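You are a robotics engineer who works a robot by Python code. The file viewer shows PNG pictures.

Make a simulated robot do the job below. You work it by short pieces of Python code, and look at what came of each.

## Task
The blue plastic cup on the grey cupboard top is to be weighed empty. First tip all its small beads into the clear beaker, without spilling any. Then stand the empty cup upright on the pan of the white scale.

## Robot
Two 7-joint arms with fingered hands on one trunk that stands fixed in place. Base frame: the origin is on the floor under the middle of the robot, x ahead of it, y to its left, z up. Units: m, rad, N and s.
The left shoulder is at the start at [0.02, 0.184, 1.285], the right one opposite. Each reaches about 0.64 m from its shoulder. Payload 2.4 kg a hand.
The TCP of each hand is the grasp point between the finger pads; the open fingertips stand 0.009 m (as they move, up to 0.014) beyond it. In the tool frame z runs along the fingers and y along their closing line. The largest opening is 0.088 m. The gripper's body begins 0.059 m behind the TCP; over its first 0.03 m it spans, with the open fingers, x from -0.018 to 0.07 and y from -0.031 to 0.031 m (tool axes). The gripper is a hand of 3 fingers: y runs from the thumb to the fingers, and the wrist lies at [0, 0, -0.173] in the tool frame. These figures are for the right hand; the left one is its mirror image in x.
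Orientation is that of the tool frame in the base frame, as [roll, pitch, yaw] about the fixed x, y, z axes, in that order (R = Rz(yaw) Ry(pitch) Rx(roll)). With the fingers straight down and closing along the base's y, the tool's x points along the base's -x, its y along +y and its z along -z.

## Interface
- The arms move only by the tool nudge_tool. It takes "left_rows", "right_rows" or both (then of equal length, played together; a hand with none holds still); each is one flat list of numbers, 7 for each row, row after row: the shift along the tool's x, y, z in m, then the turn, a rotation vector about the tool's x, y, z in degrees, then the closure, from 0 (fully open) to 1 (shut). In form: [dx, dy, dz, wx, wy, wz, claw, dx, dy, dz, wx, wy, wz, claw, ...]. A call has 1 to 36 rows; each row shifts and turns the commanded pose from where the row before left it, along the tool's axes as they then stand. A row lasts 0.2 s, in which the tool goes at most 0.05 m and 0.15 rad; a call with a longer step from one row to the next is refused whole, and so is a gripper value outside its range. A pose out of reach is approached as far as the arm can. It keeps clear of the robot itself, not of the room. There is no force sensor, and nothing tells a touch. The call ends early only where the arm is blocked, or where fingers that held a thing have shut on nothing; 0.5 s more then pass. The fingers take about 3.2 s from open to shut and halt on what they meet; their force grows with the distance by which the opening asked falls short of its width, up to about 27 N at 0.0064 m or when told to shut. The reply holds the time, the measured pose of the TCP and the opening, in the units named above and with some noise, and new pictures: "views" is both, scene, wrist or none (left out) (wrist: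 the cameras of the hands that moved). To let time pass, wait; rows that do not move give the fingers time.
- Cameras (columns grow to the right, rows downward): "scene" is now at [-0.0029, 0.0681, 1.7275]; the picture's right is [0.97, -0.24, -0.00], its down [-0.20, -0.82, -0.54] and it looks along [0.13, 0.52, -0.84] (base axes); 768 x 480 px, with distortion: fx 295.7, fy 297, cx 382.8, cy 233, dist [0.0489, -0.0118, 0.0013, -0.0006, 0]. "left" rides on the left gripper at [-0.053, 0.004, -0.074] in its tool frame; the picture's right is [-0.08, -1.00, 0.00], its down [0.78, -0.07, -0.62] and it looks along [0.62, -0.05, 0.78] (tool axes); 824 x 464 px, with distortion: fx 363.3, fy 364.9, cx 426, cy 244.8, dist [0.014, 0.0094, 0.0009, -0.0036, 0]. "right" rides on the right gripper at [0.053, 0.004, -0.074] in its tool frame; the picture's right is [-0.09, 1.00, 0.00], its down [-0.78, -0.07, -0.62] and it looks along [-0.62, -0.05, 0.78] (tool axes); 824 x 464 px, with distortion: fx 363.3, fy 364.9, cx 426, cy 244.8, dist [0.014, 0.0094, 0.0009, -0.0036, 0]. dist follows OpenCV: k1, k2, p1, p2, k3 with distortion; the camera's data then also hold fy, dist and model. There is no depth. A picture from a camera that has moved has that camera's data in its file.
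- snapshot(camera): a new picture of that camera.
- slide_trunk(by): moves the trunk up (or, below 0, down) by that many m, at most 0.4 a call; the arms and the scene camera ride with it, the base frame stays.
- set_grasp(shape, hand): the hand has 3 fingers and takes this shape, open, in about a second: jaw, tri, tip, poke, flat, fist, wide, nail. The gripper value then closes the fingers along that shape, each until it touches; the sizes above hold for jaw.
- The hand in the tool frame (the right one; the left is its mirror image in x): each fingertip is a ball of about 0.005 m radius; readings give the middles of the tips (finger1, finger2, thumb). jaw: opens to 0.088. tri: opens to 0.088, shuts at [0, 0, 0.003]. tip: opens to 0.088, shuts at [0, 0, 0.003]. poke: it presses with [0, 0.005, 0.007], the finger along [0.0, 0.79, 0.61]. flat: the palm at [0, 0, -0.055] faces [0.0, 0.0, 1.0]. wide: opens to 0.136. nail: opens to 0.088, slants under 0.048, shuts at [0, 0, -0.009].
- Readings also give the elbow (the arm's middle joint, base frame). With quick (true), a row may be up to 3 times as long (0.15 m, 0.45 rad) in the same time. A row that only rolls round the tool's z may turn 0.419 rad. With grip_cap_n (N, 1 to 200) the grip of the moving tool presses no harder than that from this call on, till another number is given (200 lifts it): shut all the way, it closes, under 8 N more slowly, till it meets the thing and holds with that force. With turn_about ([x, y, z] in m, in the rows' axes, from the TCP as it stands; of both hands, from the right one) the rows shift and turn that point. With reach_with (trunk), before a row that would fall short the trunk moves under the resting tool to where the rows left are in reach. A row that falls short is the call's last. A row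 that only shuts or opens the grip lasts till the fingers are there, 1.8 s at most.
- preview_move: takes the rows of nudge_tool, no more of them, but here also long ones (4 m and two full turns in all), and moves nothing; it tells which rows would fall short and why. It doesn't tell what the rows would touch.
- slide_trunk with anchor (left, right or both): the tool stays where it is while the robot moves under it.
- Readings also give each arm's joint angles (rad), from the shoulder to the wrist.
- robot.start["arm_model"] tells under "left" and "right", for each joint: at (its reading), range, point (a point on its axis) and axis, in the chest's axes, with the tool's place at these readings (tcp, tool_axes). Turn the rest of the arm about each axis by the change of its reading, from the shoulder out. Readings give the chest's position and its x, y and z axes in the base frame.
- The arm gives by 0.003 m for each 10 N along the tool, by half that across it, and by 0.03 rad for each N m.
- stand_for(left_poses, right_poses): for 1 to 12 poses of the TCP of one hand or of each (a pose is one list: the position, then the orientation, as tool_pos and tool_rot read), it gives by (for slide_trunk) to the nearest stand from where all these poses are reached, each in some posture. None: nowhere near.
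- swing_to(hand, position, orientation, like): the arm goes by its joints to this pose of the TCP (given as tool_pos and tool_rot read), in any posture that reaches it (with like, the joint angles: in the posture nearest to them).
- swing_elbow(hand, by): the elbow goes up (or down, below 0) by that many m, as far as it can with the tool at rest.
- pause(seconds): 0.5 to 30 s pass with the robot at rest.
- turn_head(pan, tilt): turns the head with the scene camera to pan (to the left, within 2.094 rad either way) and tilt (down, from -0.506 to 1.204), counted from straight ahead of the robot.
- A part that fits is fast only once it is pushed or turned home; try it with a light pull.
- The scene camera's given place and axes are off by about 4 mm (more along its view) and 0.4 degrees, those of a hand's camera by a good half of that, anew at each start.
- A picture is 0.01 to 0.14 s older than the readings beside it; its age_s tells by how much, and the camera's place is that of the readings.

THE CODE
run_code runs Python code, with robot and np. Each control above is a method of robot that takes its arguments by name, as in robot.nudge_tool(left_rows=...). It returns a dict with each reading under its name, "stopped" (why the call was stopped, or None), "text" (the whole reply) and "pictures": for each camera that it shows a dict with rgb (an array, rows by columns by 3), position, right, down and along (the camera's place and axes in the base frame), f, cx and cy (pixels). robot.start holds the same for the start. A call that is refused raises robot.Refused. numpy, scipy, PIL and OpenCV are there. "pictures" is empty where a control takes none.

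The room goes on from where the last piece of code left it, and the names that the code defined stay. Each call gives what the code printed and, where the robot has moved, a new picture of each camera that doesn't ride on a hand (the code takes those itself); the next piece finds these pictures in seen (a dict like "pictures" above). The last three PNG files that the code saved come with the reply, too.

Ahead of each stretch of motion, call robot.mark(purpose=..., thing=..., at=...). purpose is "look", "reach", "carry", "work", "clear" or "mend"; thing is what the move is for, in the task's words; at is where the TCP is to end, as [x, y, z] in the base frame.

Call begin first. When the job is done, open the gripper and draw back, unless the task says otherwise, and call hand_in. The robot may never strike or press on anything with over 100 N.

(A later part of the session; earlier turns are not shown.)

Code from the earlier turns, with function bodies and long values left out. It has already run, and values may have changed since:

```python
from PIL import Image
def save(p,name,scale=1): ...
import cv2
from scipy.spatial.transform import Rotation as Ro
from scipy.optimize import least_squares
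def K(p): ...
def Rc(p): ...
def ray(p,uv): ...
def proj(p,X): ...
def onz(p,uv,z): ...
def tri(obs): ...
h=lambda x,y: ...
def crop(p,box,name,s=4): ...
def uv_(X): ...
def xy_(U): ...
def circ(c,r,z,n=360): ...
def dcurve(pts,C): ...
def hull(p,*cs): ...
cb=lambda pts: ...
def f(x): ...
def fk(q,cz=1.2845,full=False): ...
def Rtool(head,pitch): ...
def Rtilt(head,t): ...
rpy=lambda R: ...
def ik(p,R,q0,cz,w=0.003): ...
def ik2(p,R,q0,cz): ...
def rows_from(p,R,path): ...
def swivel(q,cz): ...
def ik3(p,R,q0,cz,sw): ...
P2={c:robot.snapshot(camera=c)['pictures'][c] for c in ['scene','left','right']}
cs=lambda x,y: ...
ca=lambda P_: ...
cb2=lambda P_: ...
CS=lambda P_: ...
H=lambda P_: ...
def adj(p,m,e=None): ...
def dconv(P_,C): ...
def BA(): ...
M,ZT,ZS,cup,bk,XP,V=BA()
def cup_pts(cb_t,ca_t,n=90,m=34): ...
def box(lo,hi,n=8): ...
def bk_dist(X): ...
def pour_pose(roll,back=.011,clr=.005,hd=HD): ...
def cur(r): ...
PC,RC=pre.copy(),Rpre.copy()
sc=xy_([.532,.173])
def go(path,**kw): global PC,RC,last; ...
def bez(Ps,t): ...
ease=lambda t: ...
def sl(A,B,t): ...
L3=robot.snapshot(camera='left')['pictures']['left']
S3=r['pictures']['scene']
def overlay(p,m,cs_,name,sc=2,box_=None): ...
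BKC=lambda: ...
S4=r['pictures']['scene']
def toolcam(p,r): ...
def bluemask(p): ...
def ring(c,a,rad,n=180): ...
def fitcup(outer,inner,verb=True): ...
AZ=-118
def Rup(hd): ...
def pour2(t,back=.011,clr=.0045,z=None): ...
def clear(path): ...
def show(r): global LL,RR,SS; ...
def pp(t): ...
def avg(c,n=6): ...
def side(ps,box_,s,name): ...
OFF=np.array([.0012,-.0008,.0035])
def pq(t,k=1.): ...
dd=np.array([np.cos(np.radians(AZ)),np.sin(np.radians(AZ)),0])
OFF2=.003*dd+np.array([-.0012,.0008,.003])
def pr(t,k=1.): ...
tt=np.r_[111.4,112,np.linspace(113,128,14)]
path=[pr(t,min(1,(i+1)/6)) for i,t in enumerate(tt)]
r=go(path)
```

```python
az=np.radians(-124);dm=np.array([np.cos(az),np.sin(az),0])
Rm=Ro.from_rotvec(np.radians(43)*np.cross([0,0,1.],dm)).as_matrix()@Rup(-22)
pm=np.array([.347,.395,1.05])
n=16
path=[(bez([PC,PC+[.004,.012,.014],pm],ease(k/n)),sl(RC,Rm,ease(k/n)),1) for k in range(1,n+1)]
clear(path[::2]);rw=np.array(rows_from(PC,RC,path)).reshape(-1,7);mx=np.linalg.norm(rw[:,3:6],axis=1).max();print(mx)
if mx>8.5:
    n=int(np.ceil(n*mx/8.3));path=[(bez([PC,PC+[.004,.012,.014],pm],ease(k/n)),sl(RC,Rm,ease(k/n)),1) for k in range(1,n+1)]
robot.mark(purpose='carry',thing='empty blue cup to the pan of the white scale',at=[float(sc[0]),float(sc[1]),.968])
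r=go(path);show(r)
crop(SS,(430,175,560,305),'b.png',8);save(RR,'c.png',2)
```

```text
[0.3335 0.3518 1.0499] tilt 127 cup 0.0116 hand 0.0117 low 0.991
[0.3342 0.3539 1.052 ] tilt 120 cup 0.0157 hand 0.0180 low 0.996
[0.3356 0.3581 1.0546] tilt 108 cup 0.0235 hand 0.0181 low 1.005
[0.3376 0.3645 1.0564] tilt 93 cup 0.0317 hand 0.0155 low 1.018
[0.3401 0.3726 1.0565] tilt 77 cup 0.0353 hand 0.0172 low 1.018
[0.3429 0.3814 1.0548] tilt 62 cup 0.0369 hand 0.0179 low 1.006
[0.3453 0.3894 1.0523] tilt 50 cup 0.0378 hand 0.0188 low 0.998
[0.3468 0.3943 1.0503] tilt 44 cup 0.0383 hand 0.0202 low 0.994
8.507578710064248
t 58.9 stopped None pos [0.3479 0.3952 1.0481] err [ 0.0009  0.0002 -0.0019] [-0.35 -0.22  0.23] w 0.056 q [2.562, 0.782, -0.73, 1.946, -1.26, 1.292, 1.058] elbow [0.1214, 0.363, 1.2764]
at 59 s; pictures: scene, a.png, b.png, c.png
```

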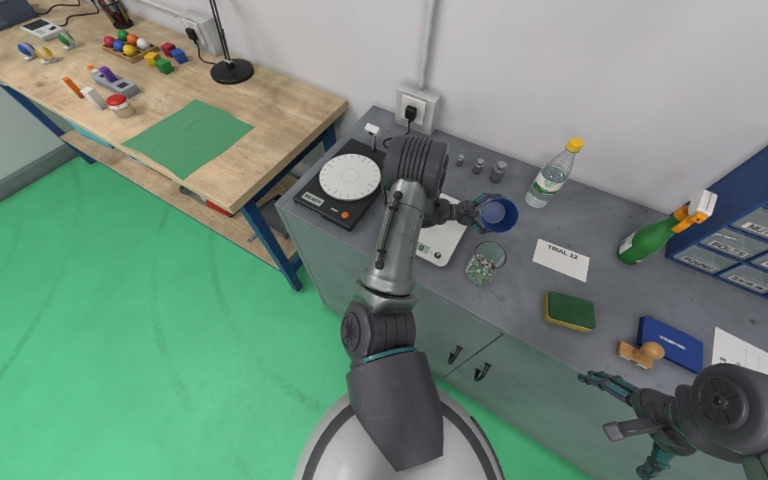

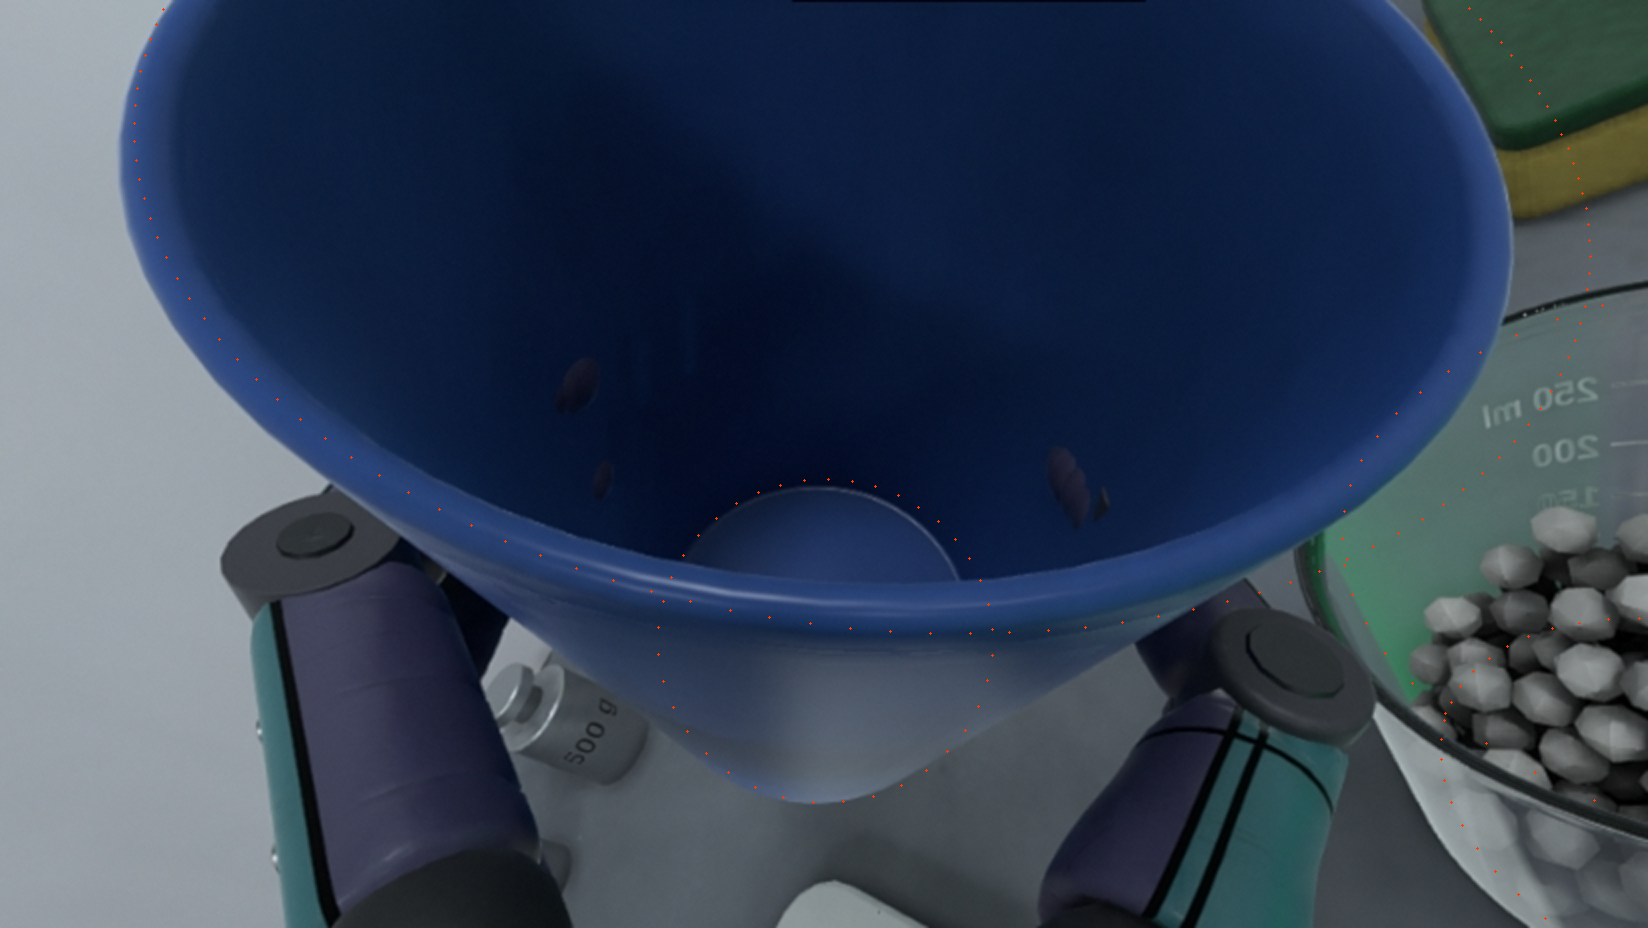

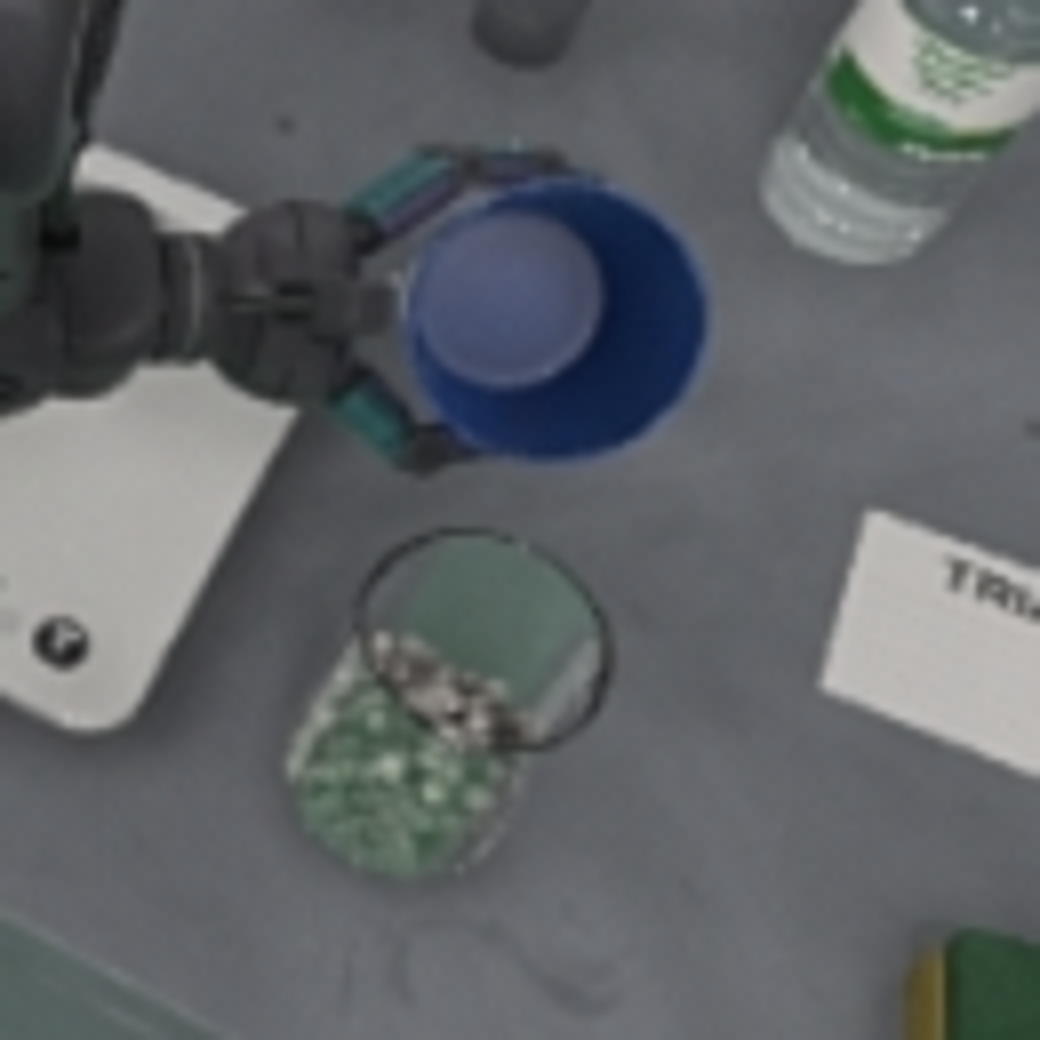

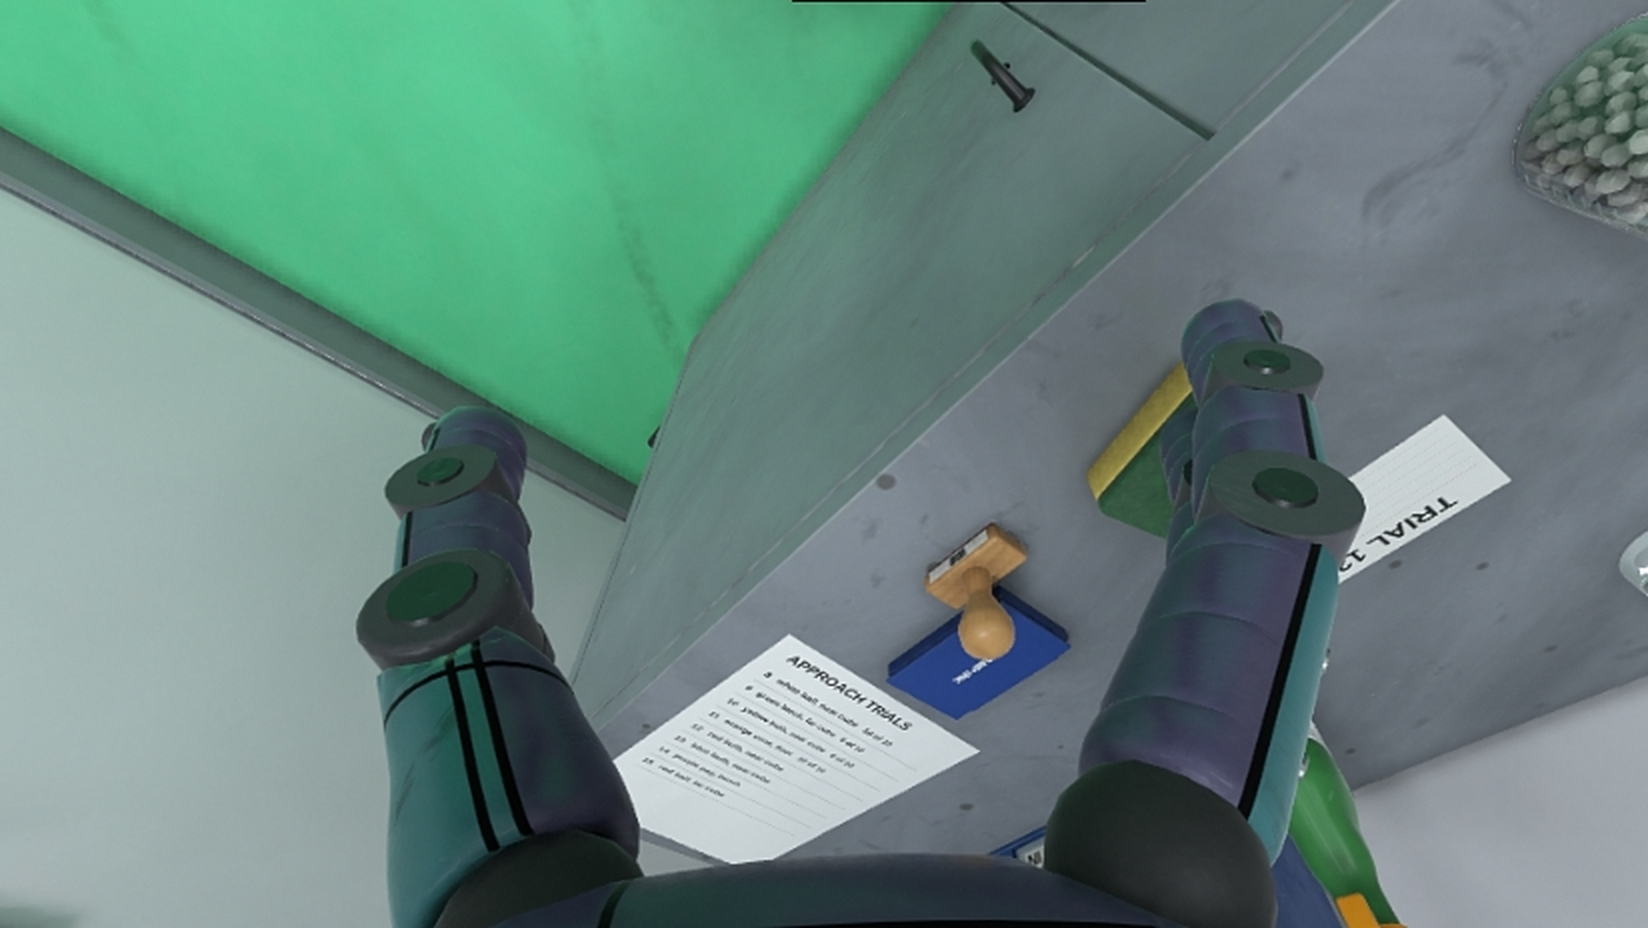

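```python
outer=H([(168,3),(120,150),(150,280),(245,402),(560,652),(690,752),(760,793),(820,803),(890,787),(1000,720),(1100,662),(1350,515),(1460,402),(1513,250),(1470,100),(1392,3)])
inner=H([(600,537),(750,572),(900,582),(1050,572),(1200,535)])
cb_t,ca_t=fitcup(outer,inner)
# scale height from its far corner's two edges in two hand pictures
V3=adj(L3,M['l'])
for z in (.911,.913,.915,.917,.919):
    print(z,[uv_(onz(v,h(*a),z))[i].round(4) for i,v,a in [(0,V['L2'],(600,650)),(0,V3,(580,797)),(1,V['L2'],(900,692)),(1,V3,(900,842))]])
Rp=Rup(12);pplace=np.r_[sc,ZS]-Rp@cb_t;print(pplace)
pa=pplace+[0,0,.008]
n=13
path=[(bez([PC,PC+[-.02,.05,0],pa+[0,0,.05],pa],ease(k/n)),sl(RC,Rp,ease(min(1,k/n/.85))),1) for k in range(1,n+1)]
clear(path);rw=np.array(rows_from(PC,RC,path)).reshape(-1,7);print(np.linalg.norm(rw[:,3:6],axis=1).max())
f12=Rtool(12,0)[:,2]
print(robot.preview_move(left_rows=rows_from(PC,RC,path+[(pplace,Rp,1),(pplace-.06*f12+[0,0,.025],Rp,0),(pplace-.1*f12+[0,0,.09],Rp,0)]))['text'])
```

```text
mid [-0.0013  0.0008 -0.0061] tilt fwd,right deg [-0.8303 -0.6738] [ 1.6  0.1 -0.7 -2.9 -0.1  0.8  0.7  1.5  2.1  0.2 -0.1 -1.  -3.4 -0.3  1.   1.9 -0.3  1.6  1.4  1.7  0.8]
0.911 [np.float64(0.6295), np.float64(0.6293), np.float64(0.0858), np.float64(0.0877)]
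0.913 [np.float64(0.6287), np.float64(0.6287), np.float64(0.0865), np.float64(0.0881)]
0.915 [np.float64(0.6279), np.float64(0.6281), np.float64(0.0871), np.float64(0.0884)]
0.917 [np.float64(0.627), np.float64(0.6275), np.float64(0.0877), np.float64(0.0887)]
0.919 [np.float64(0.6262), np.float64(0.6269), np.float64(0.0884), np.float64(0.089)]
[0.2591 0.4989 0.9644]
[0.3459 0.3975 1.05  ] tilt 42 cup 0.0398 hand 0.0215 low 0.993
[0.3426 0.4046 1.0497] tilt 39 cup 0.0430 hand 0.0245 low 0.993
[0.3366 0.4153 1.0485] tilt 35 cup 0.0482 hand 0.0297 low 0.991
[0.3275 0.4288 1.0458] tilt 30 cup 0.0554 hand 0.0372 low 0.988
[0.3157 0.4437 1.0412] tilt 25 cup 0.0647 hand 0.0471 low 0.984
[0.3024 0.4586 1.0342] tilt 19 cup 0.0756 hand 0.0585 low 0.977
[0.289  0.4722 1.0252] tilt 13 cup 0.0870 hand 0.0701 low 0.970
[0.2771 0.4833 1.0144] tilt 8 cup 0.0974 hand 0.0804 low 0.961
[0.2682 0.4913 1.0028] tilt 4 cup 0.1055 hand 0.0881 low 0.951
[0.2626 0.4961 0.9914] tilt 1 cup 0.1106 hand 0.0929 low 0.941
[0.2599 0.4982 0.9817] tilt 0 cup 0.1129 hand 0.0952 low 0.932
[0.2592 0.4988 0.9749] tilt 0 cup 0.1132 hand 0.0960 low 0.925
[0.2591 0.4989 0.9724] tilt 0 cup 0.1130 hand 0.0960 low 0.923
7.339378880696543
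every row is in reach
left fingertips at the last pose, as now bent (base frame): [[0.16, 0.512, 1.06], [0.155, 0.511, 1.045], [0.171, 0.445, 1.052]]
at 59 s; pictures: scene
```

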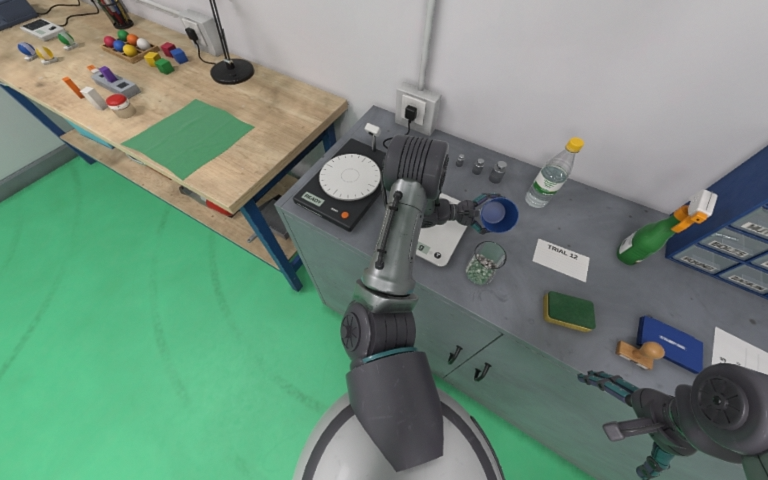

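```python
r=go(path);show(r)
overlay(LL,'l',[circ(sc,cup[4],ZS+.002,60)],'a.png')
crop(avg('scene'),(380,160,520,290),'b.png',8)
```

```text
t 62.0 stopped None pos [0.2598 0.4992 0.9712] err [ 0.0007  0.0003 -0.0012] [-0.18  0.14  0.24] w 0.056 q [2.581, 0.983, -0.993, 1.869, -1.121, 1.166, 1.775] elbow [0.0933, 0.3974, 1.2451]
at 62 s; pictures: scene, c.png, a.png, b.png
```

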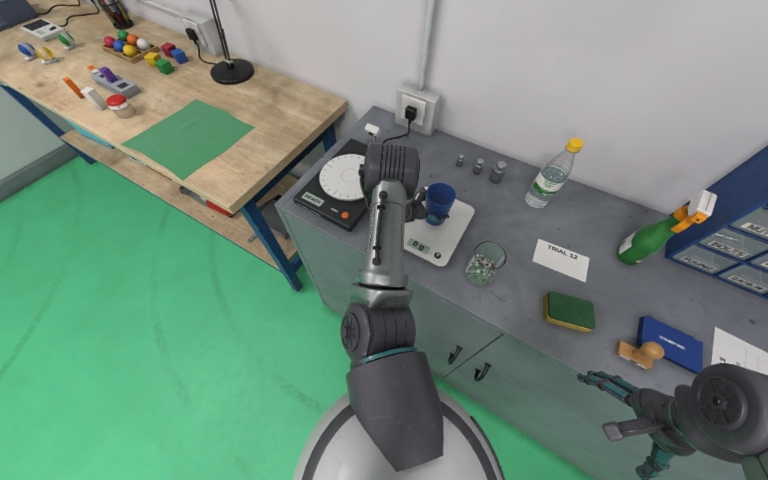

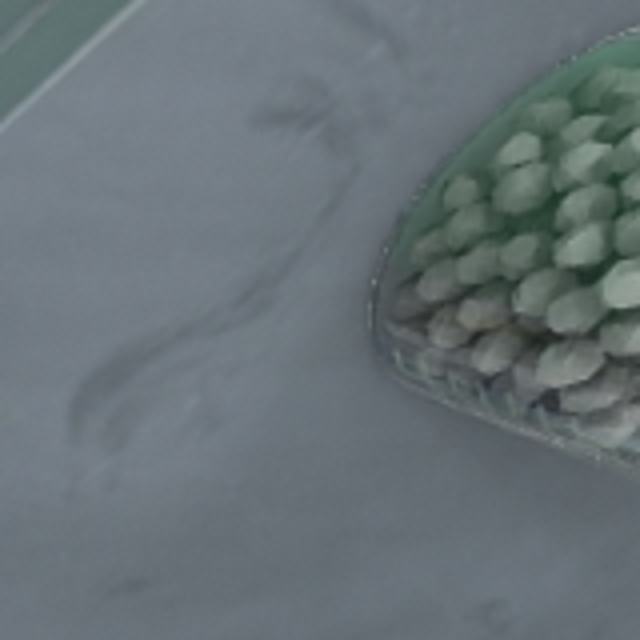

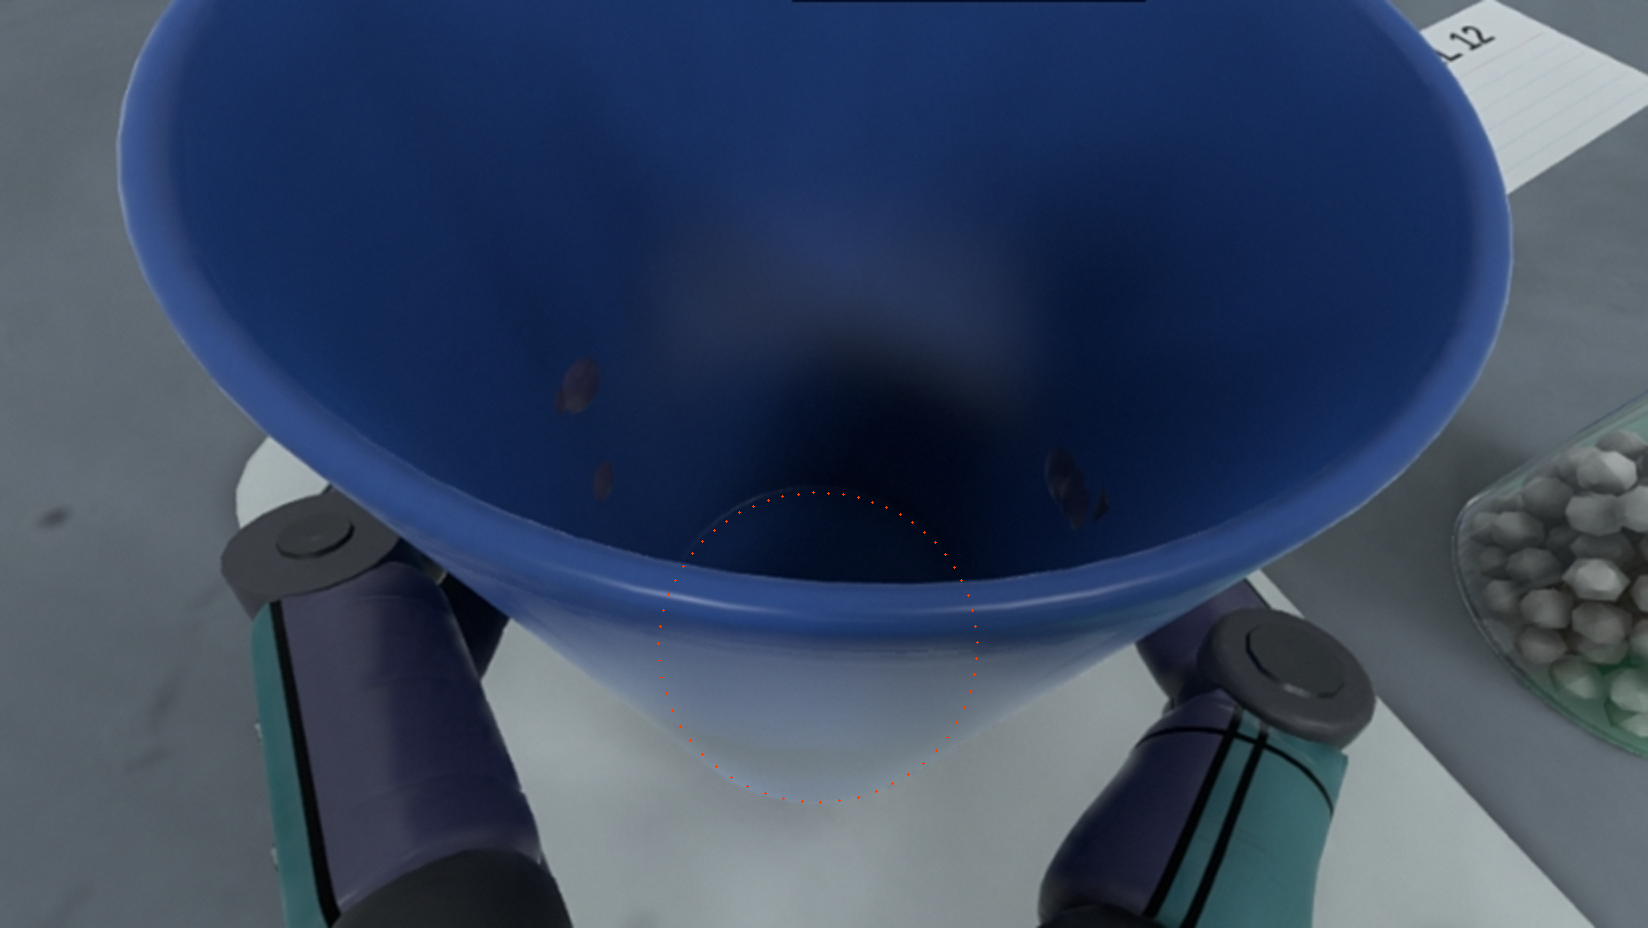

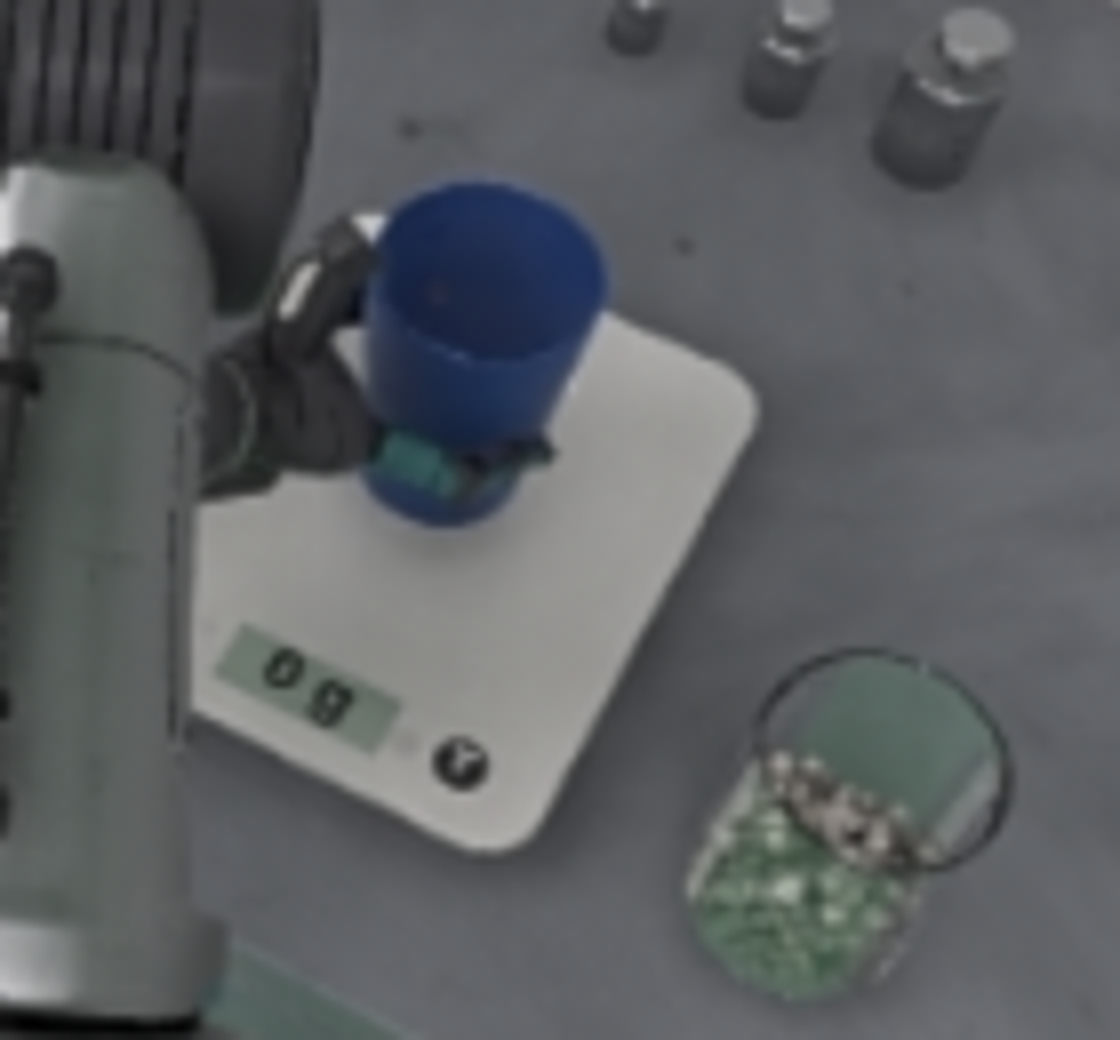

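```python
p0=PC.copy()
r=go([(p0+[0,0,-d],Rp,1) for d in (.002,.004,.0053,.006)])
crop(avg('scene'),(380,160,520,290),'b.png',8)
```

```text
t 63.0 stopped None pos [0.2598 0.4979 0.966 ] err [ 0.0007 -0.001  -0.0004] [-0.17  0.09  0.01] w 0.056 q [2.567, 1.009, -0.97, 1.852, -1.121, 1.159, 1.759] elbow [0.0937, 0.3962, 1.2375]
at 63 s; pictures: scene, b.png
```

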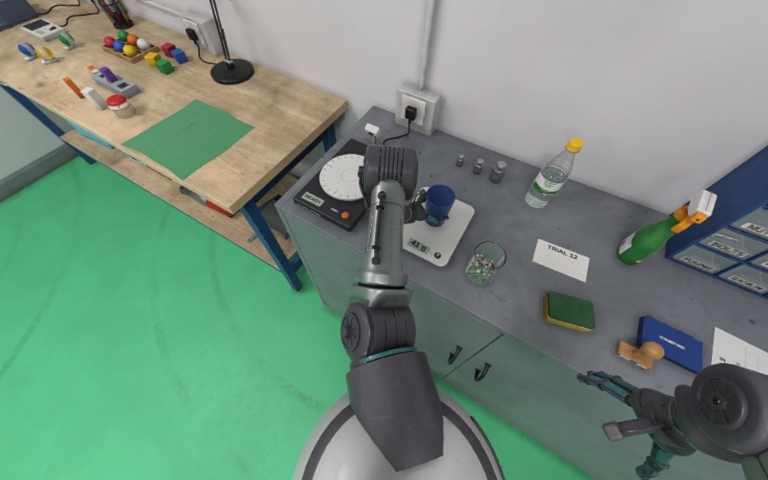

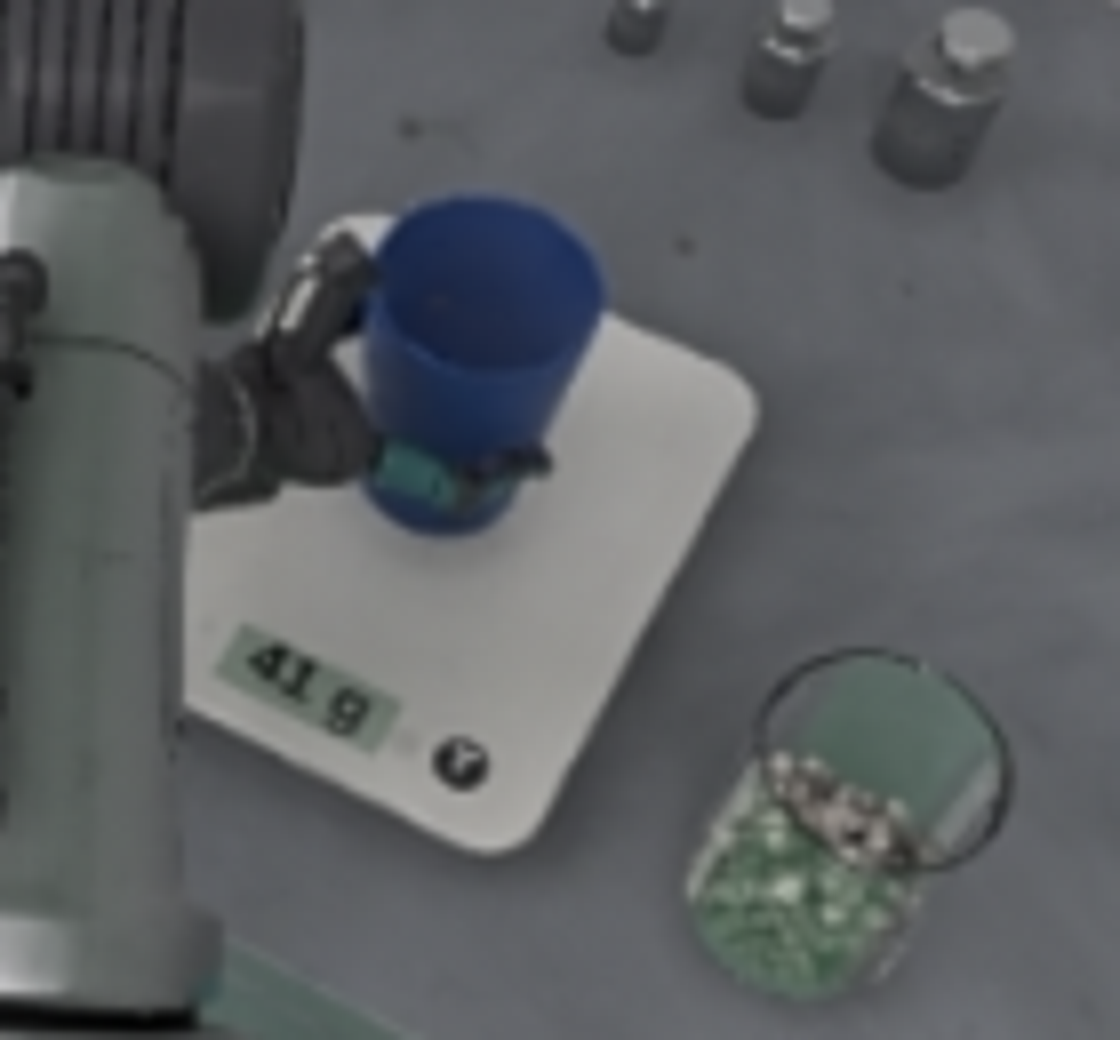

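```python
p0=PC.copy();pe=p0-.105*f12+[0,0,.11]
robot.mark(purpose='clear',thing='empty blue cup on the white scale',at=list(pe))
r=go([(p0,Rp,0)])
if r['left_grip_width']>.085:
    n=10
    r=go([(bez([p0,p0-.085*f12+[0,0,.012],pe],ease(k/n)),Rp,0) for k in range(1,n+1)])
Sf=avg('scene');Lf=avg('left',2)
save(Lf,'a.png',2);crop(Sf,(340,120,660,380),'b.png',4)
side([P2['scene'],Sf],(200,150,768,480),1,'c.png')
d=np.abs(cv2.GaussianBlur(Sf['rgb'].astype(np.float32),(0,0),.7)-cv2.GaussianBlur(np.asarray(S3['rgb']).astype(np.float32),(0,0),.7)).max(2)
Image.fromarray(np.clip(d*6,0,255).astype(np.uint8)).resize((1536,960)).save('c.png')
```

```text
t 64.6 stopped None pos [0.2599 0.4979 0.9662] err [ 0.0008 -0.001  -0.0002] [-0.17  0.09  0.01] w 0.0868 q [2.567, 1.007, -0.97, 1.854, -1.121, 1.159, 1.759] elbow [0.0937, 0.3962, 1.2375]
t 66.9 stopped None pos [0.1581 0.4751 1.0746] err [ 0.0017 -0.0019 -0.0018] [-0.17  0.09  0.12] w 0.0867 q [2.615, 0.644, -1.607, 2.185, -1.353, 1.681, 1.983] elbow [0.1082, 0.3481, 1.308]
at 67 s; pictures: scene, a.png, b.png, c.png
```

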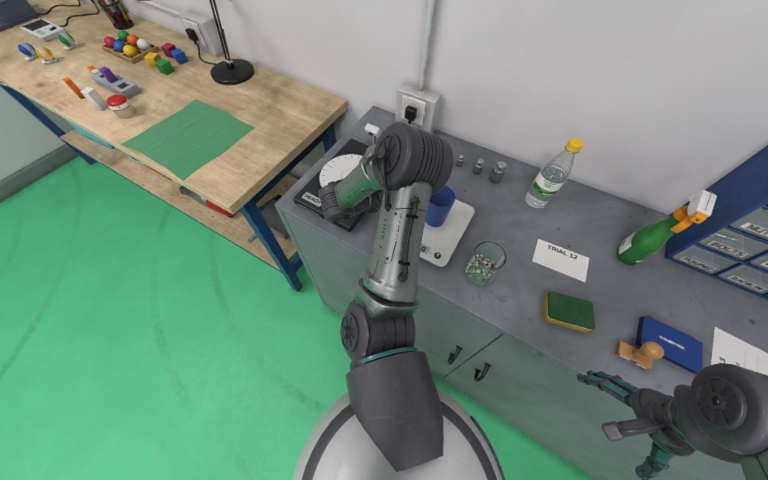

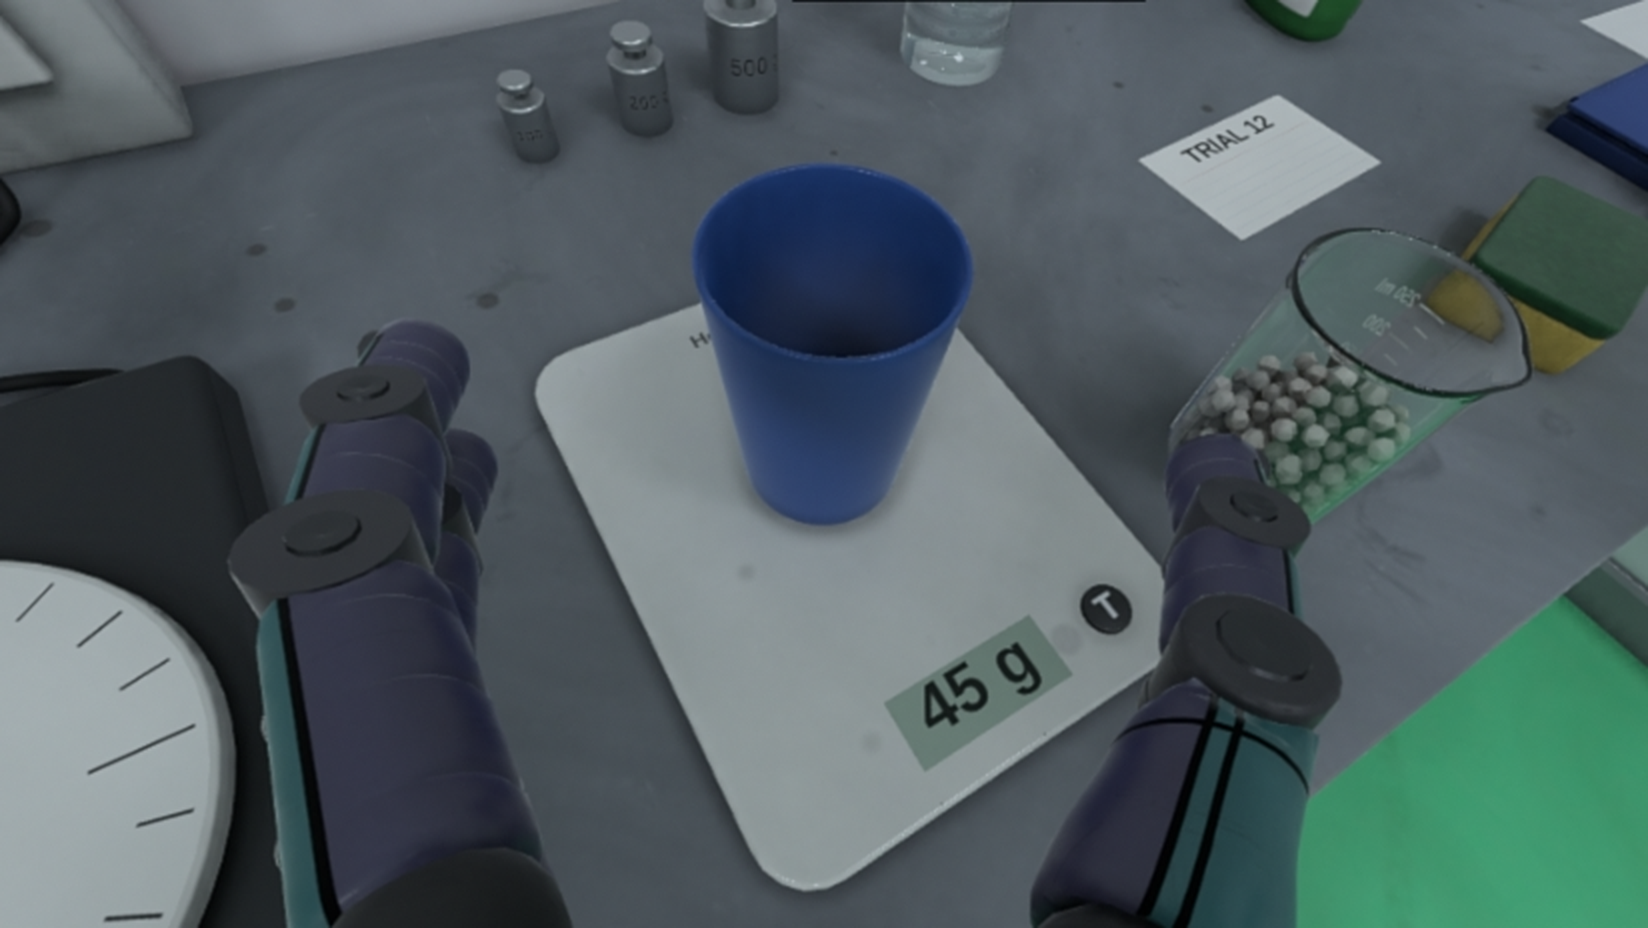

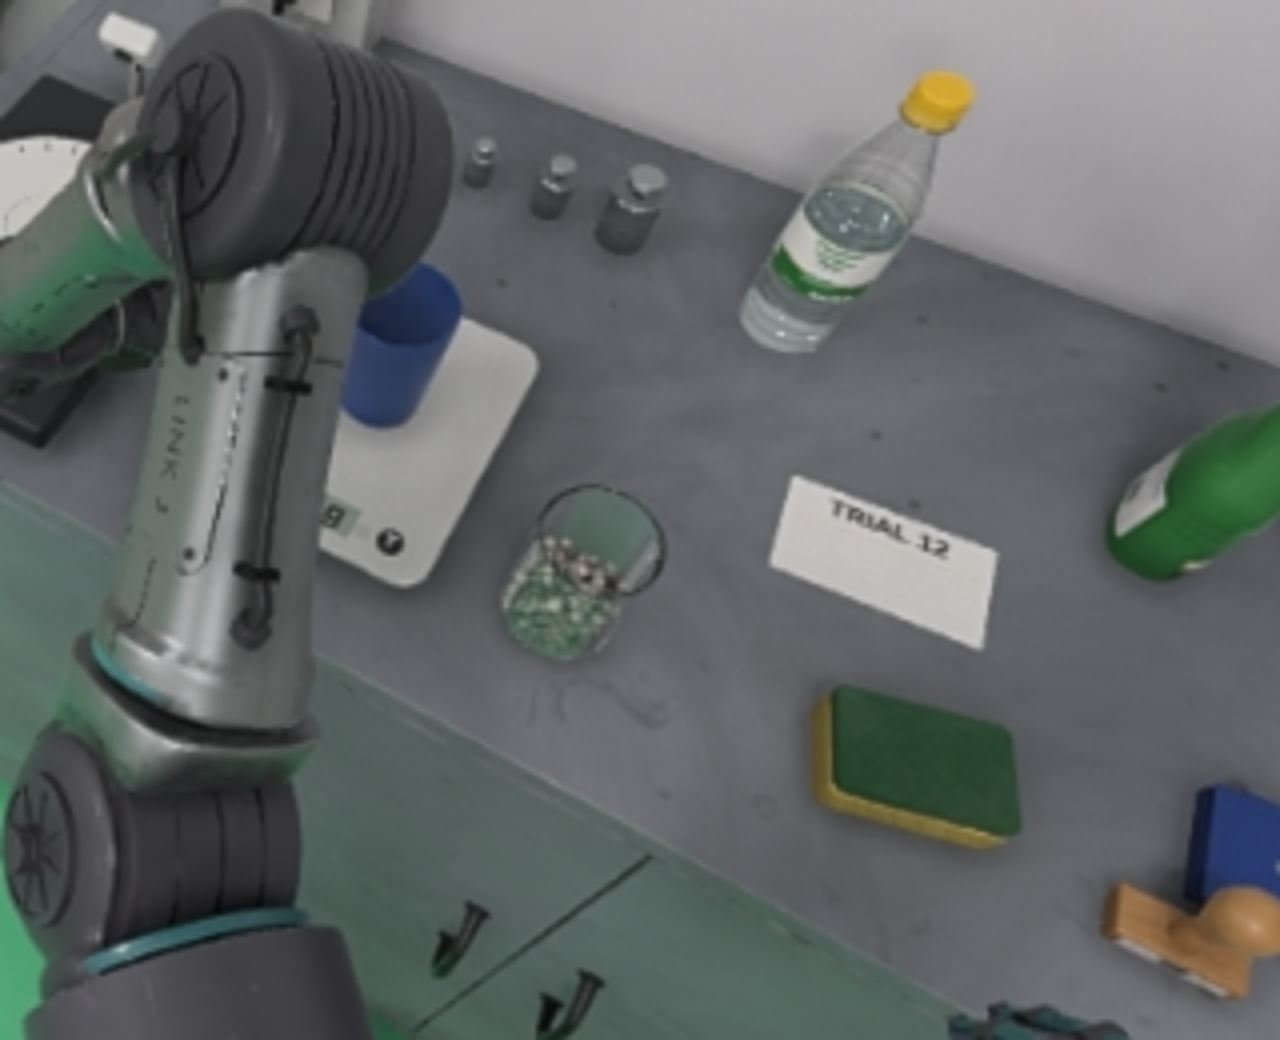

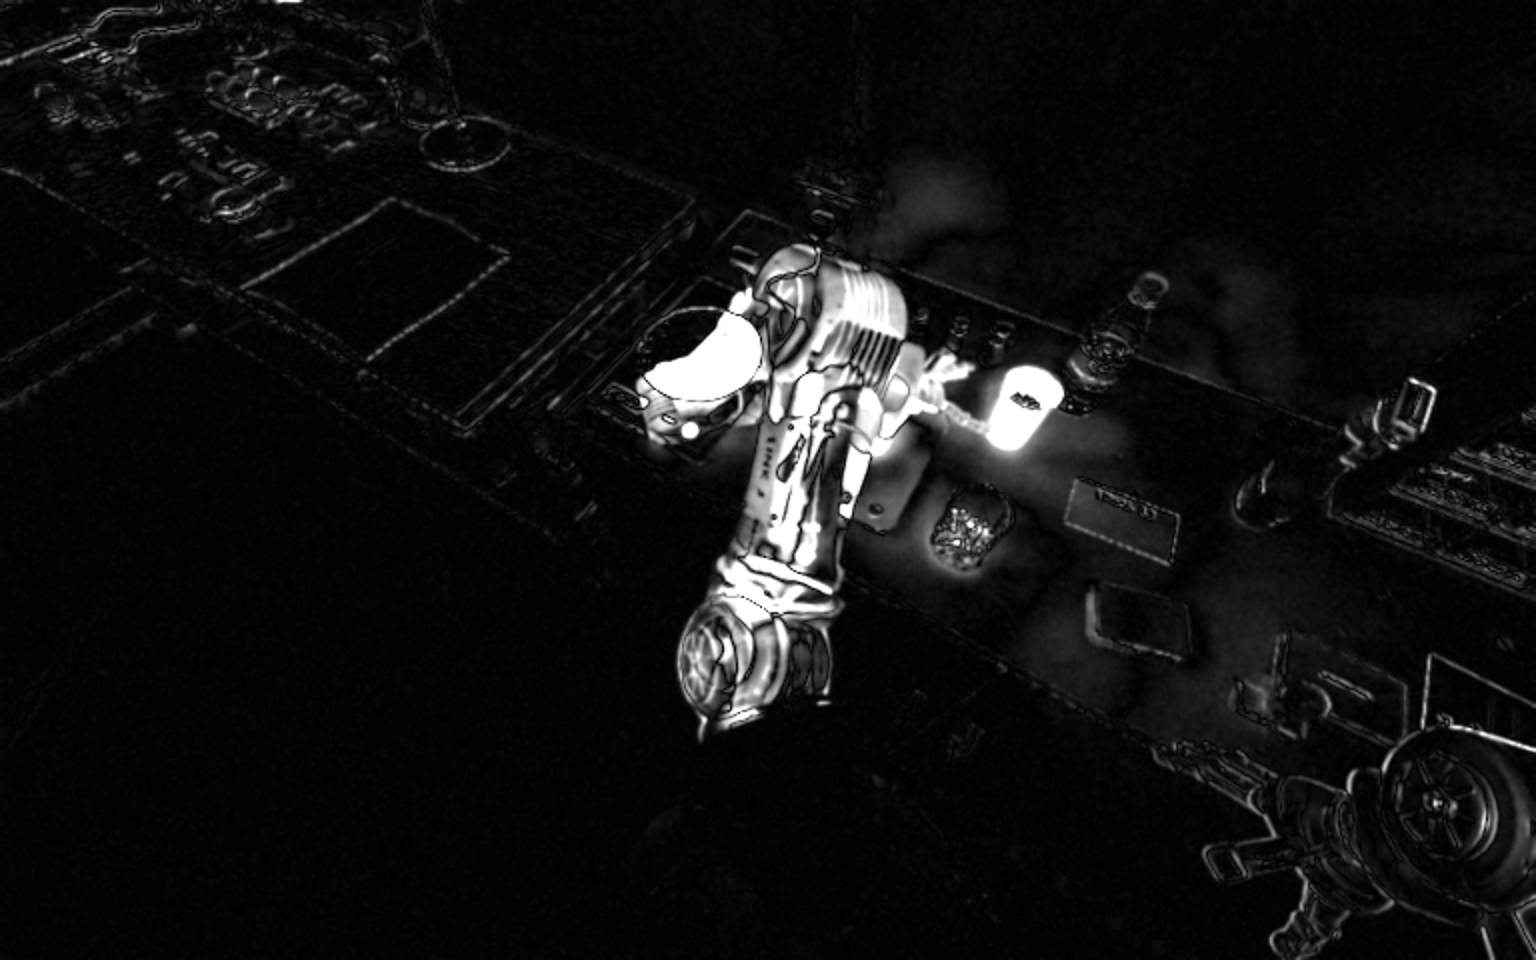

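```python
Vf=adj(Lf,M['l']);zr=ZT+bk[3]
Q=np.array([onz(Vf,u,zr)[:2] for u in H([(1293,277),(1315,240),(1365,230),(1430,246),(1315,325),(1370,370),(1430,392)])])
c=least_squares(lambda x:np.linalg.norm(Q-x,axis=1)-bk[2],bk[:2]).x
a=onz(V['L2'],h(1472,660),zr)[:2]-bk[:2];b=onz(Vf,h(1529,376),zr)[:2]-c
print(c-bk[:2],np.degrees([np.arctan2(a[1],a[0]),np.arctan2(b[1],b[0])]))
```

```text
[0.0013 0.    ] [-125.7747 -120.6677]
at 67 s; pictures: none, as the robot has not moved
```

Request:
hand_in()

```text
Handed in.
```

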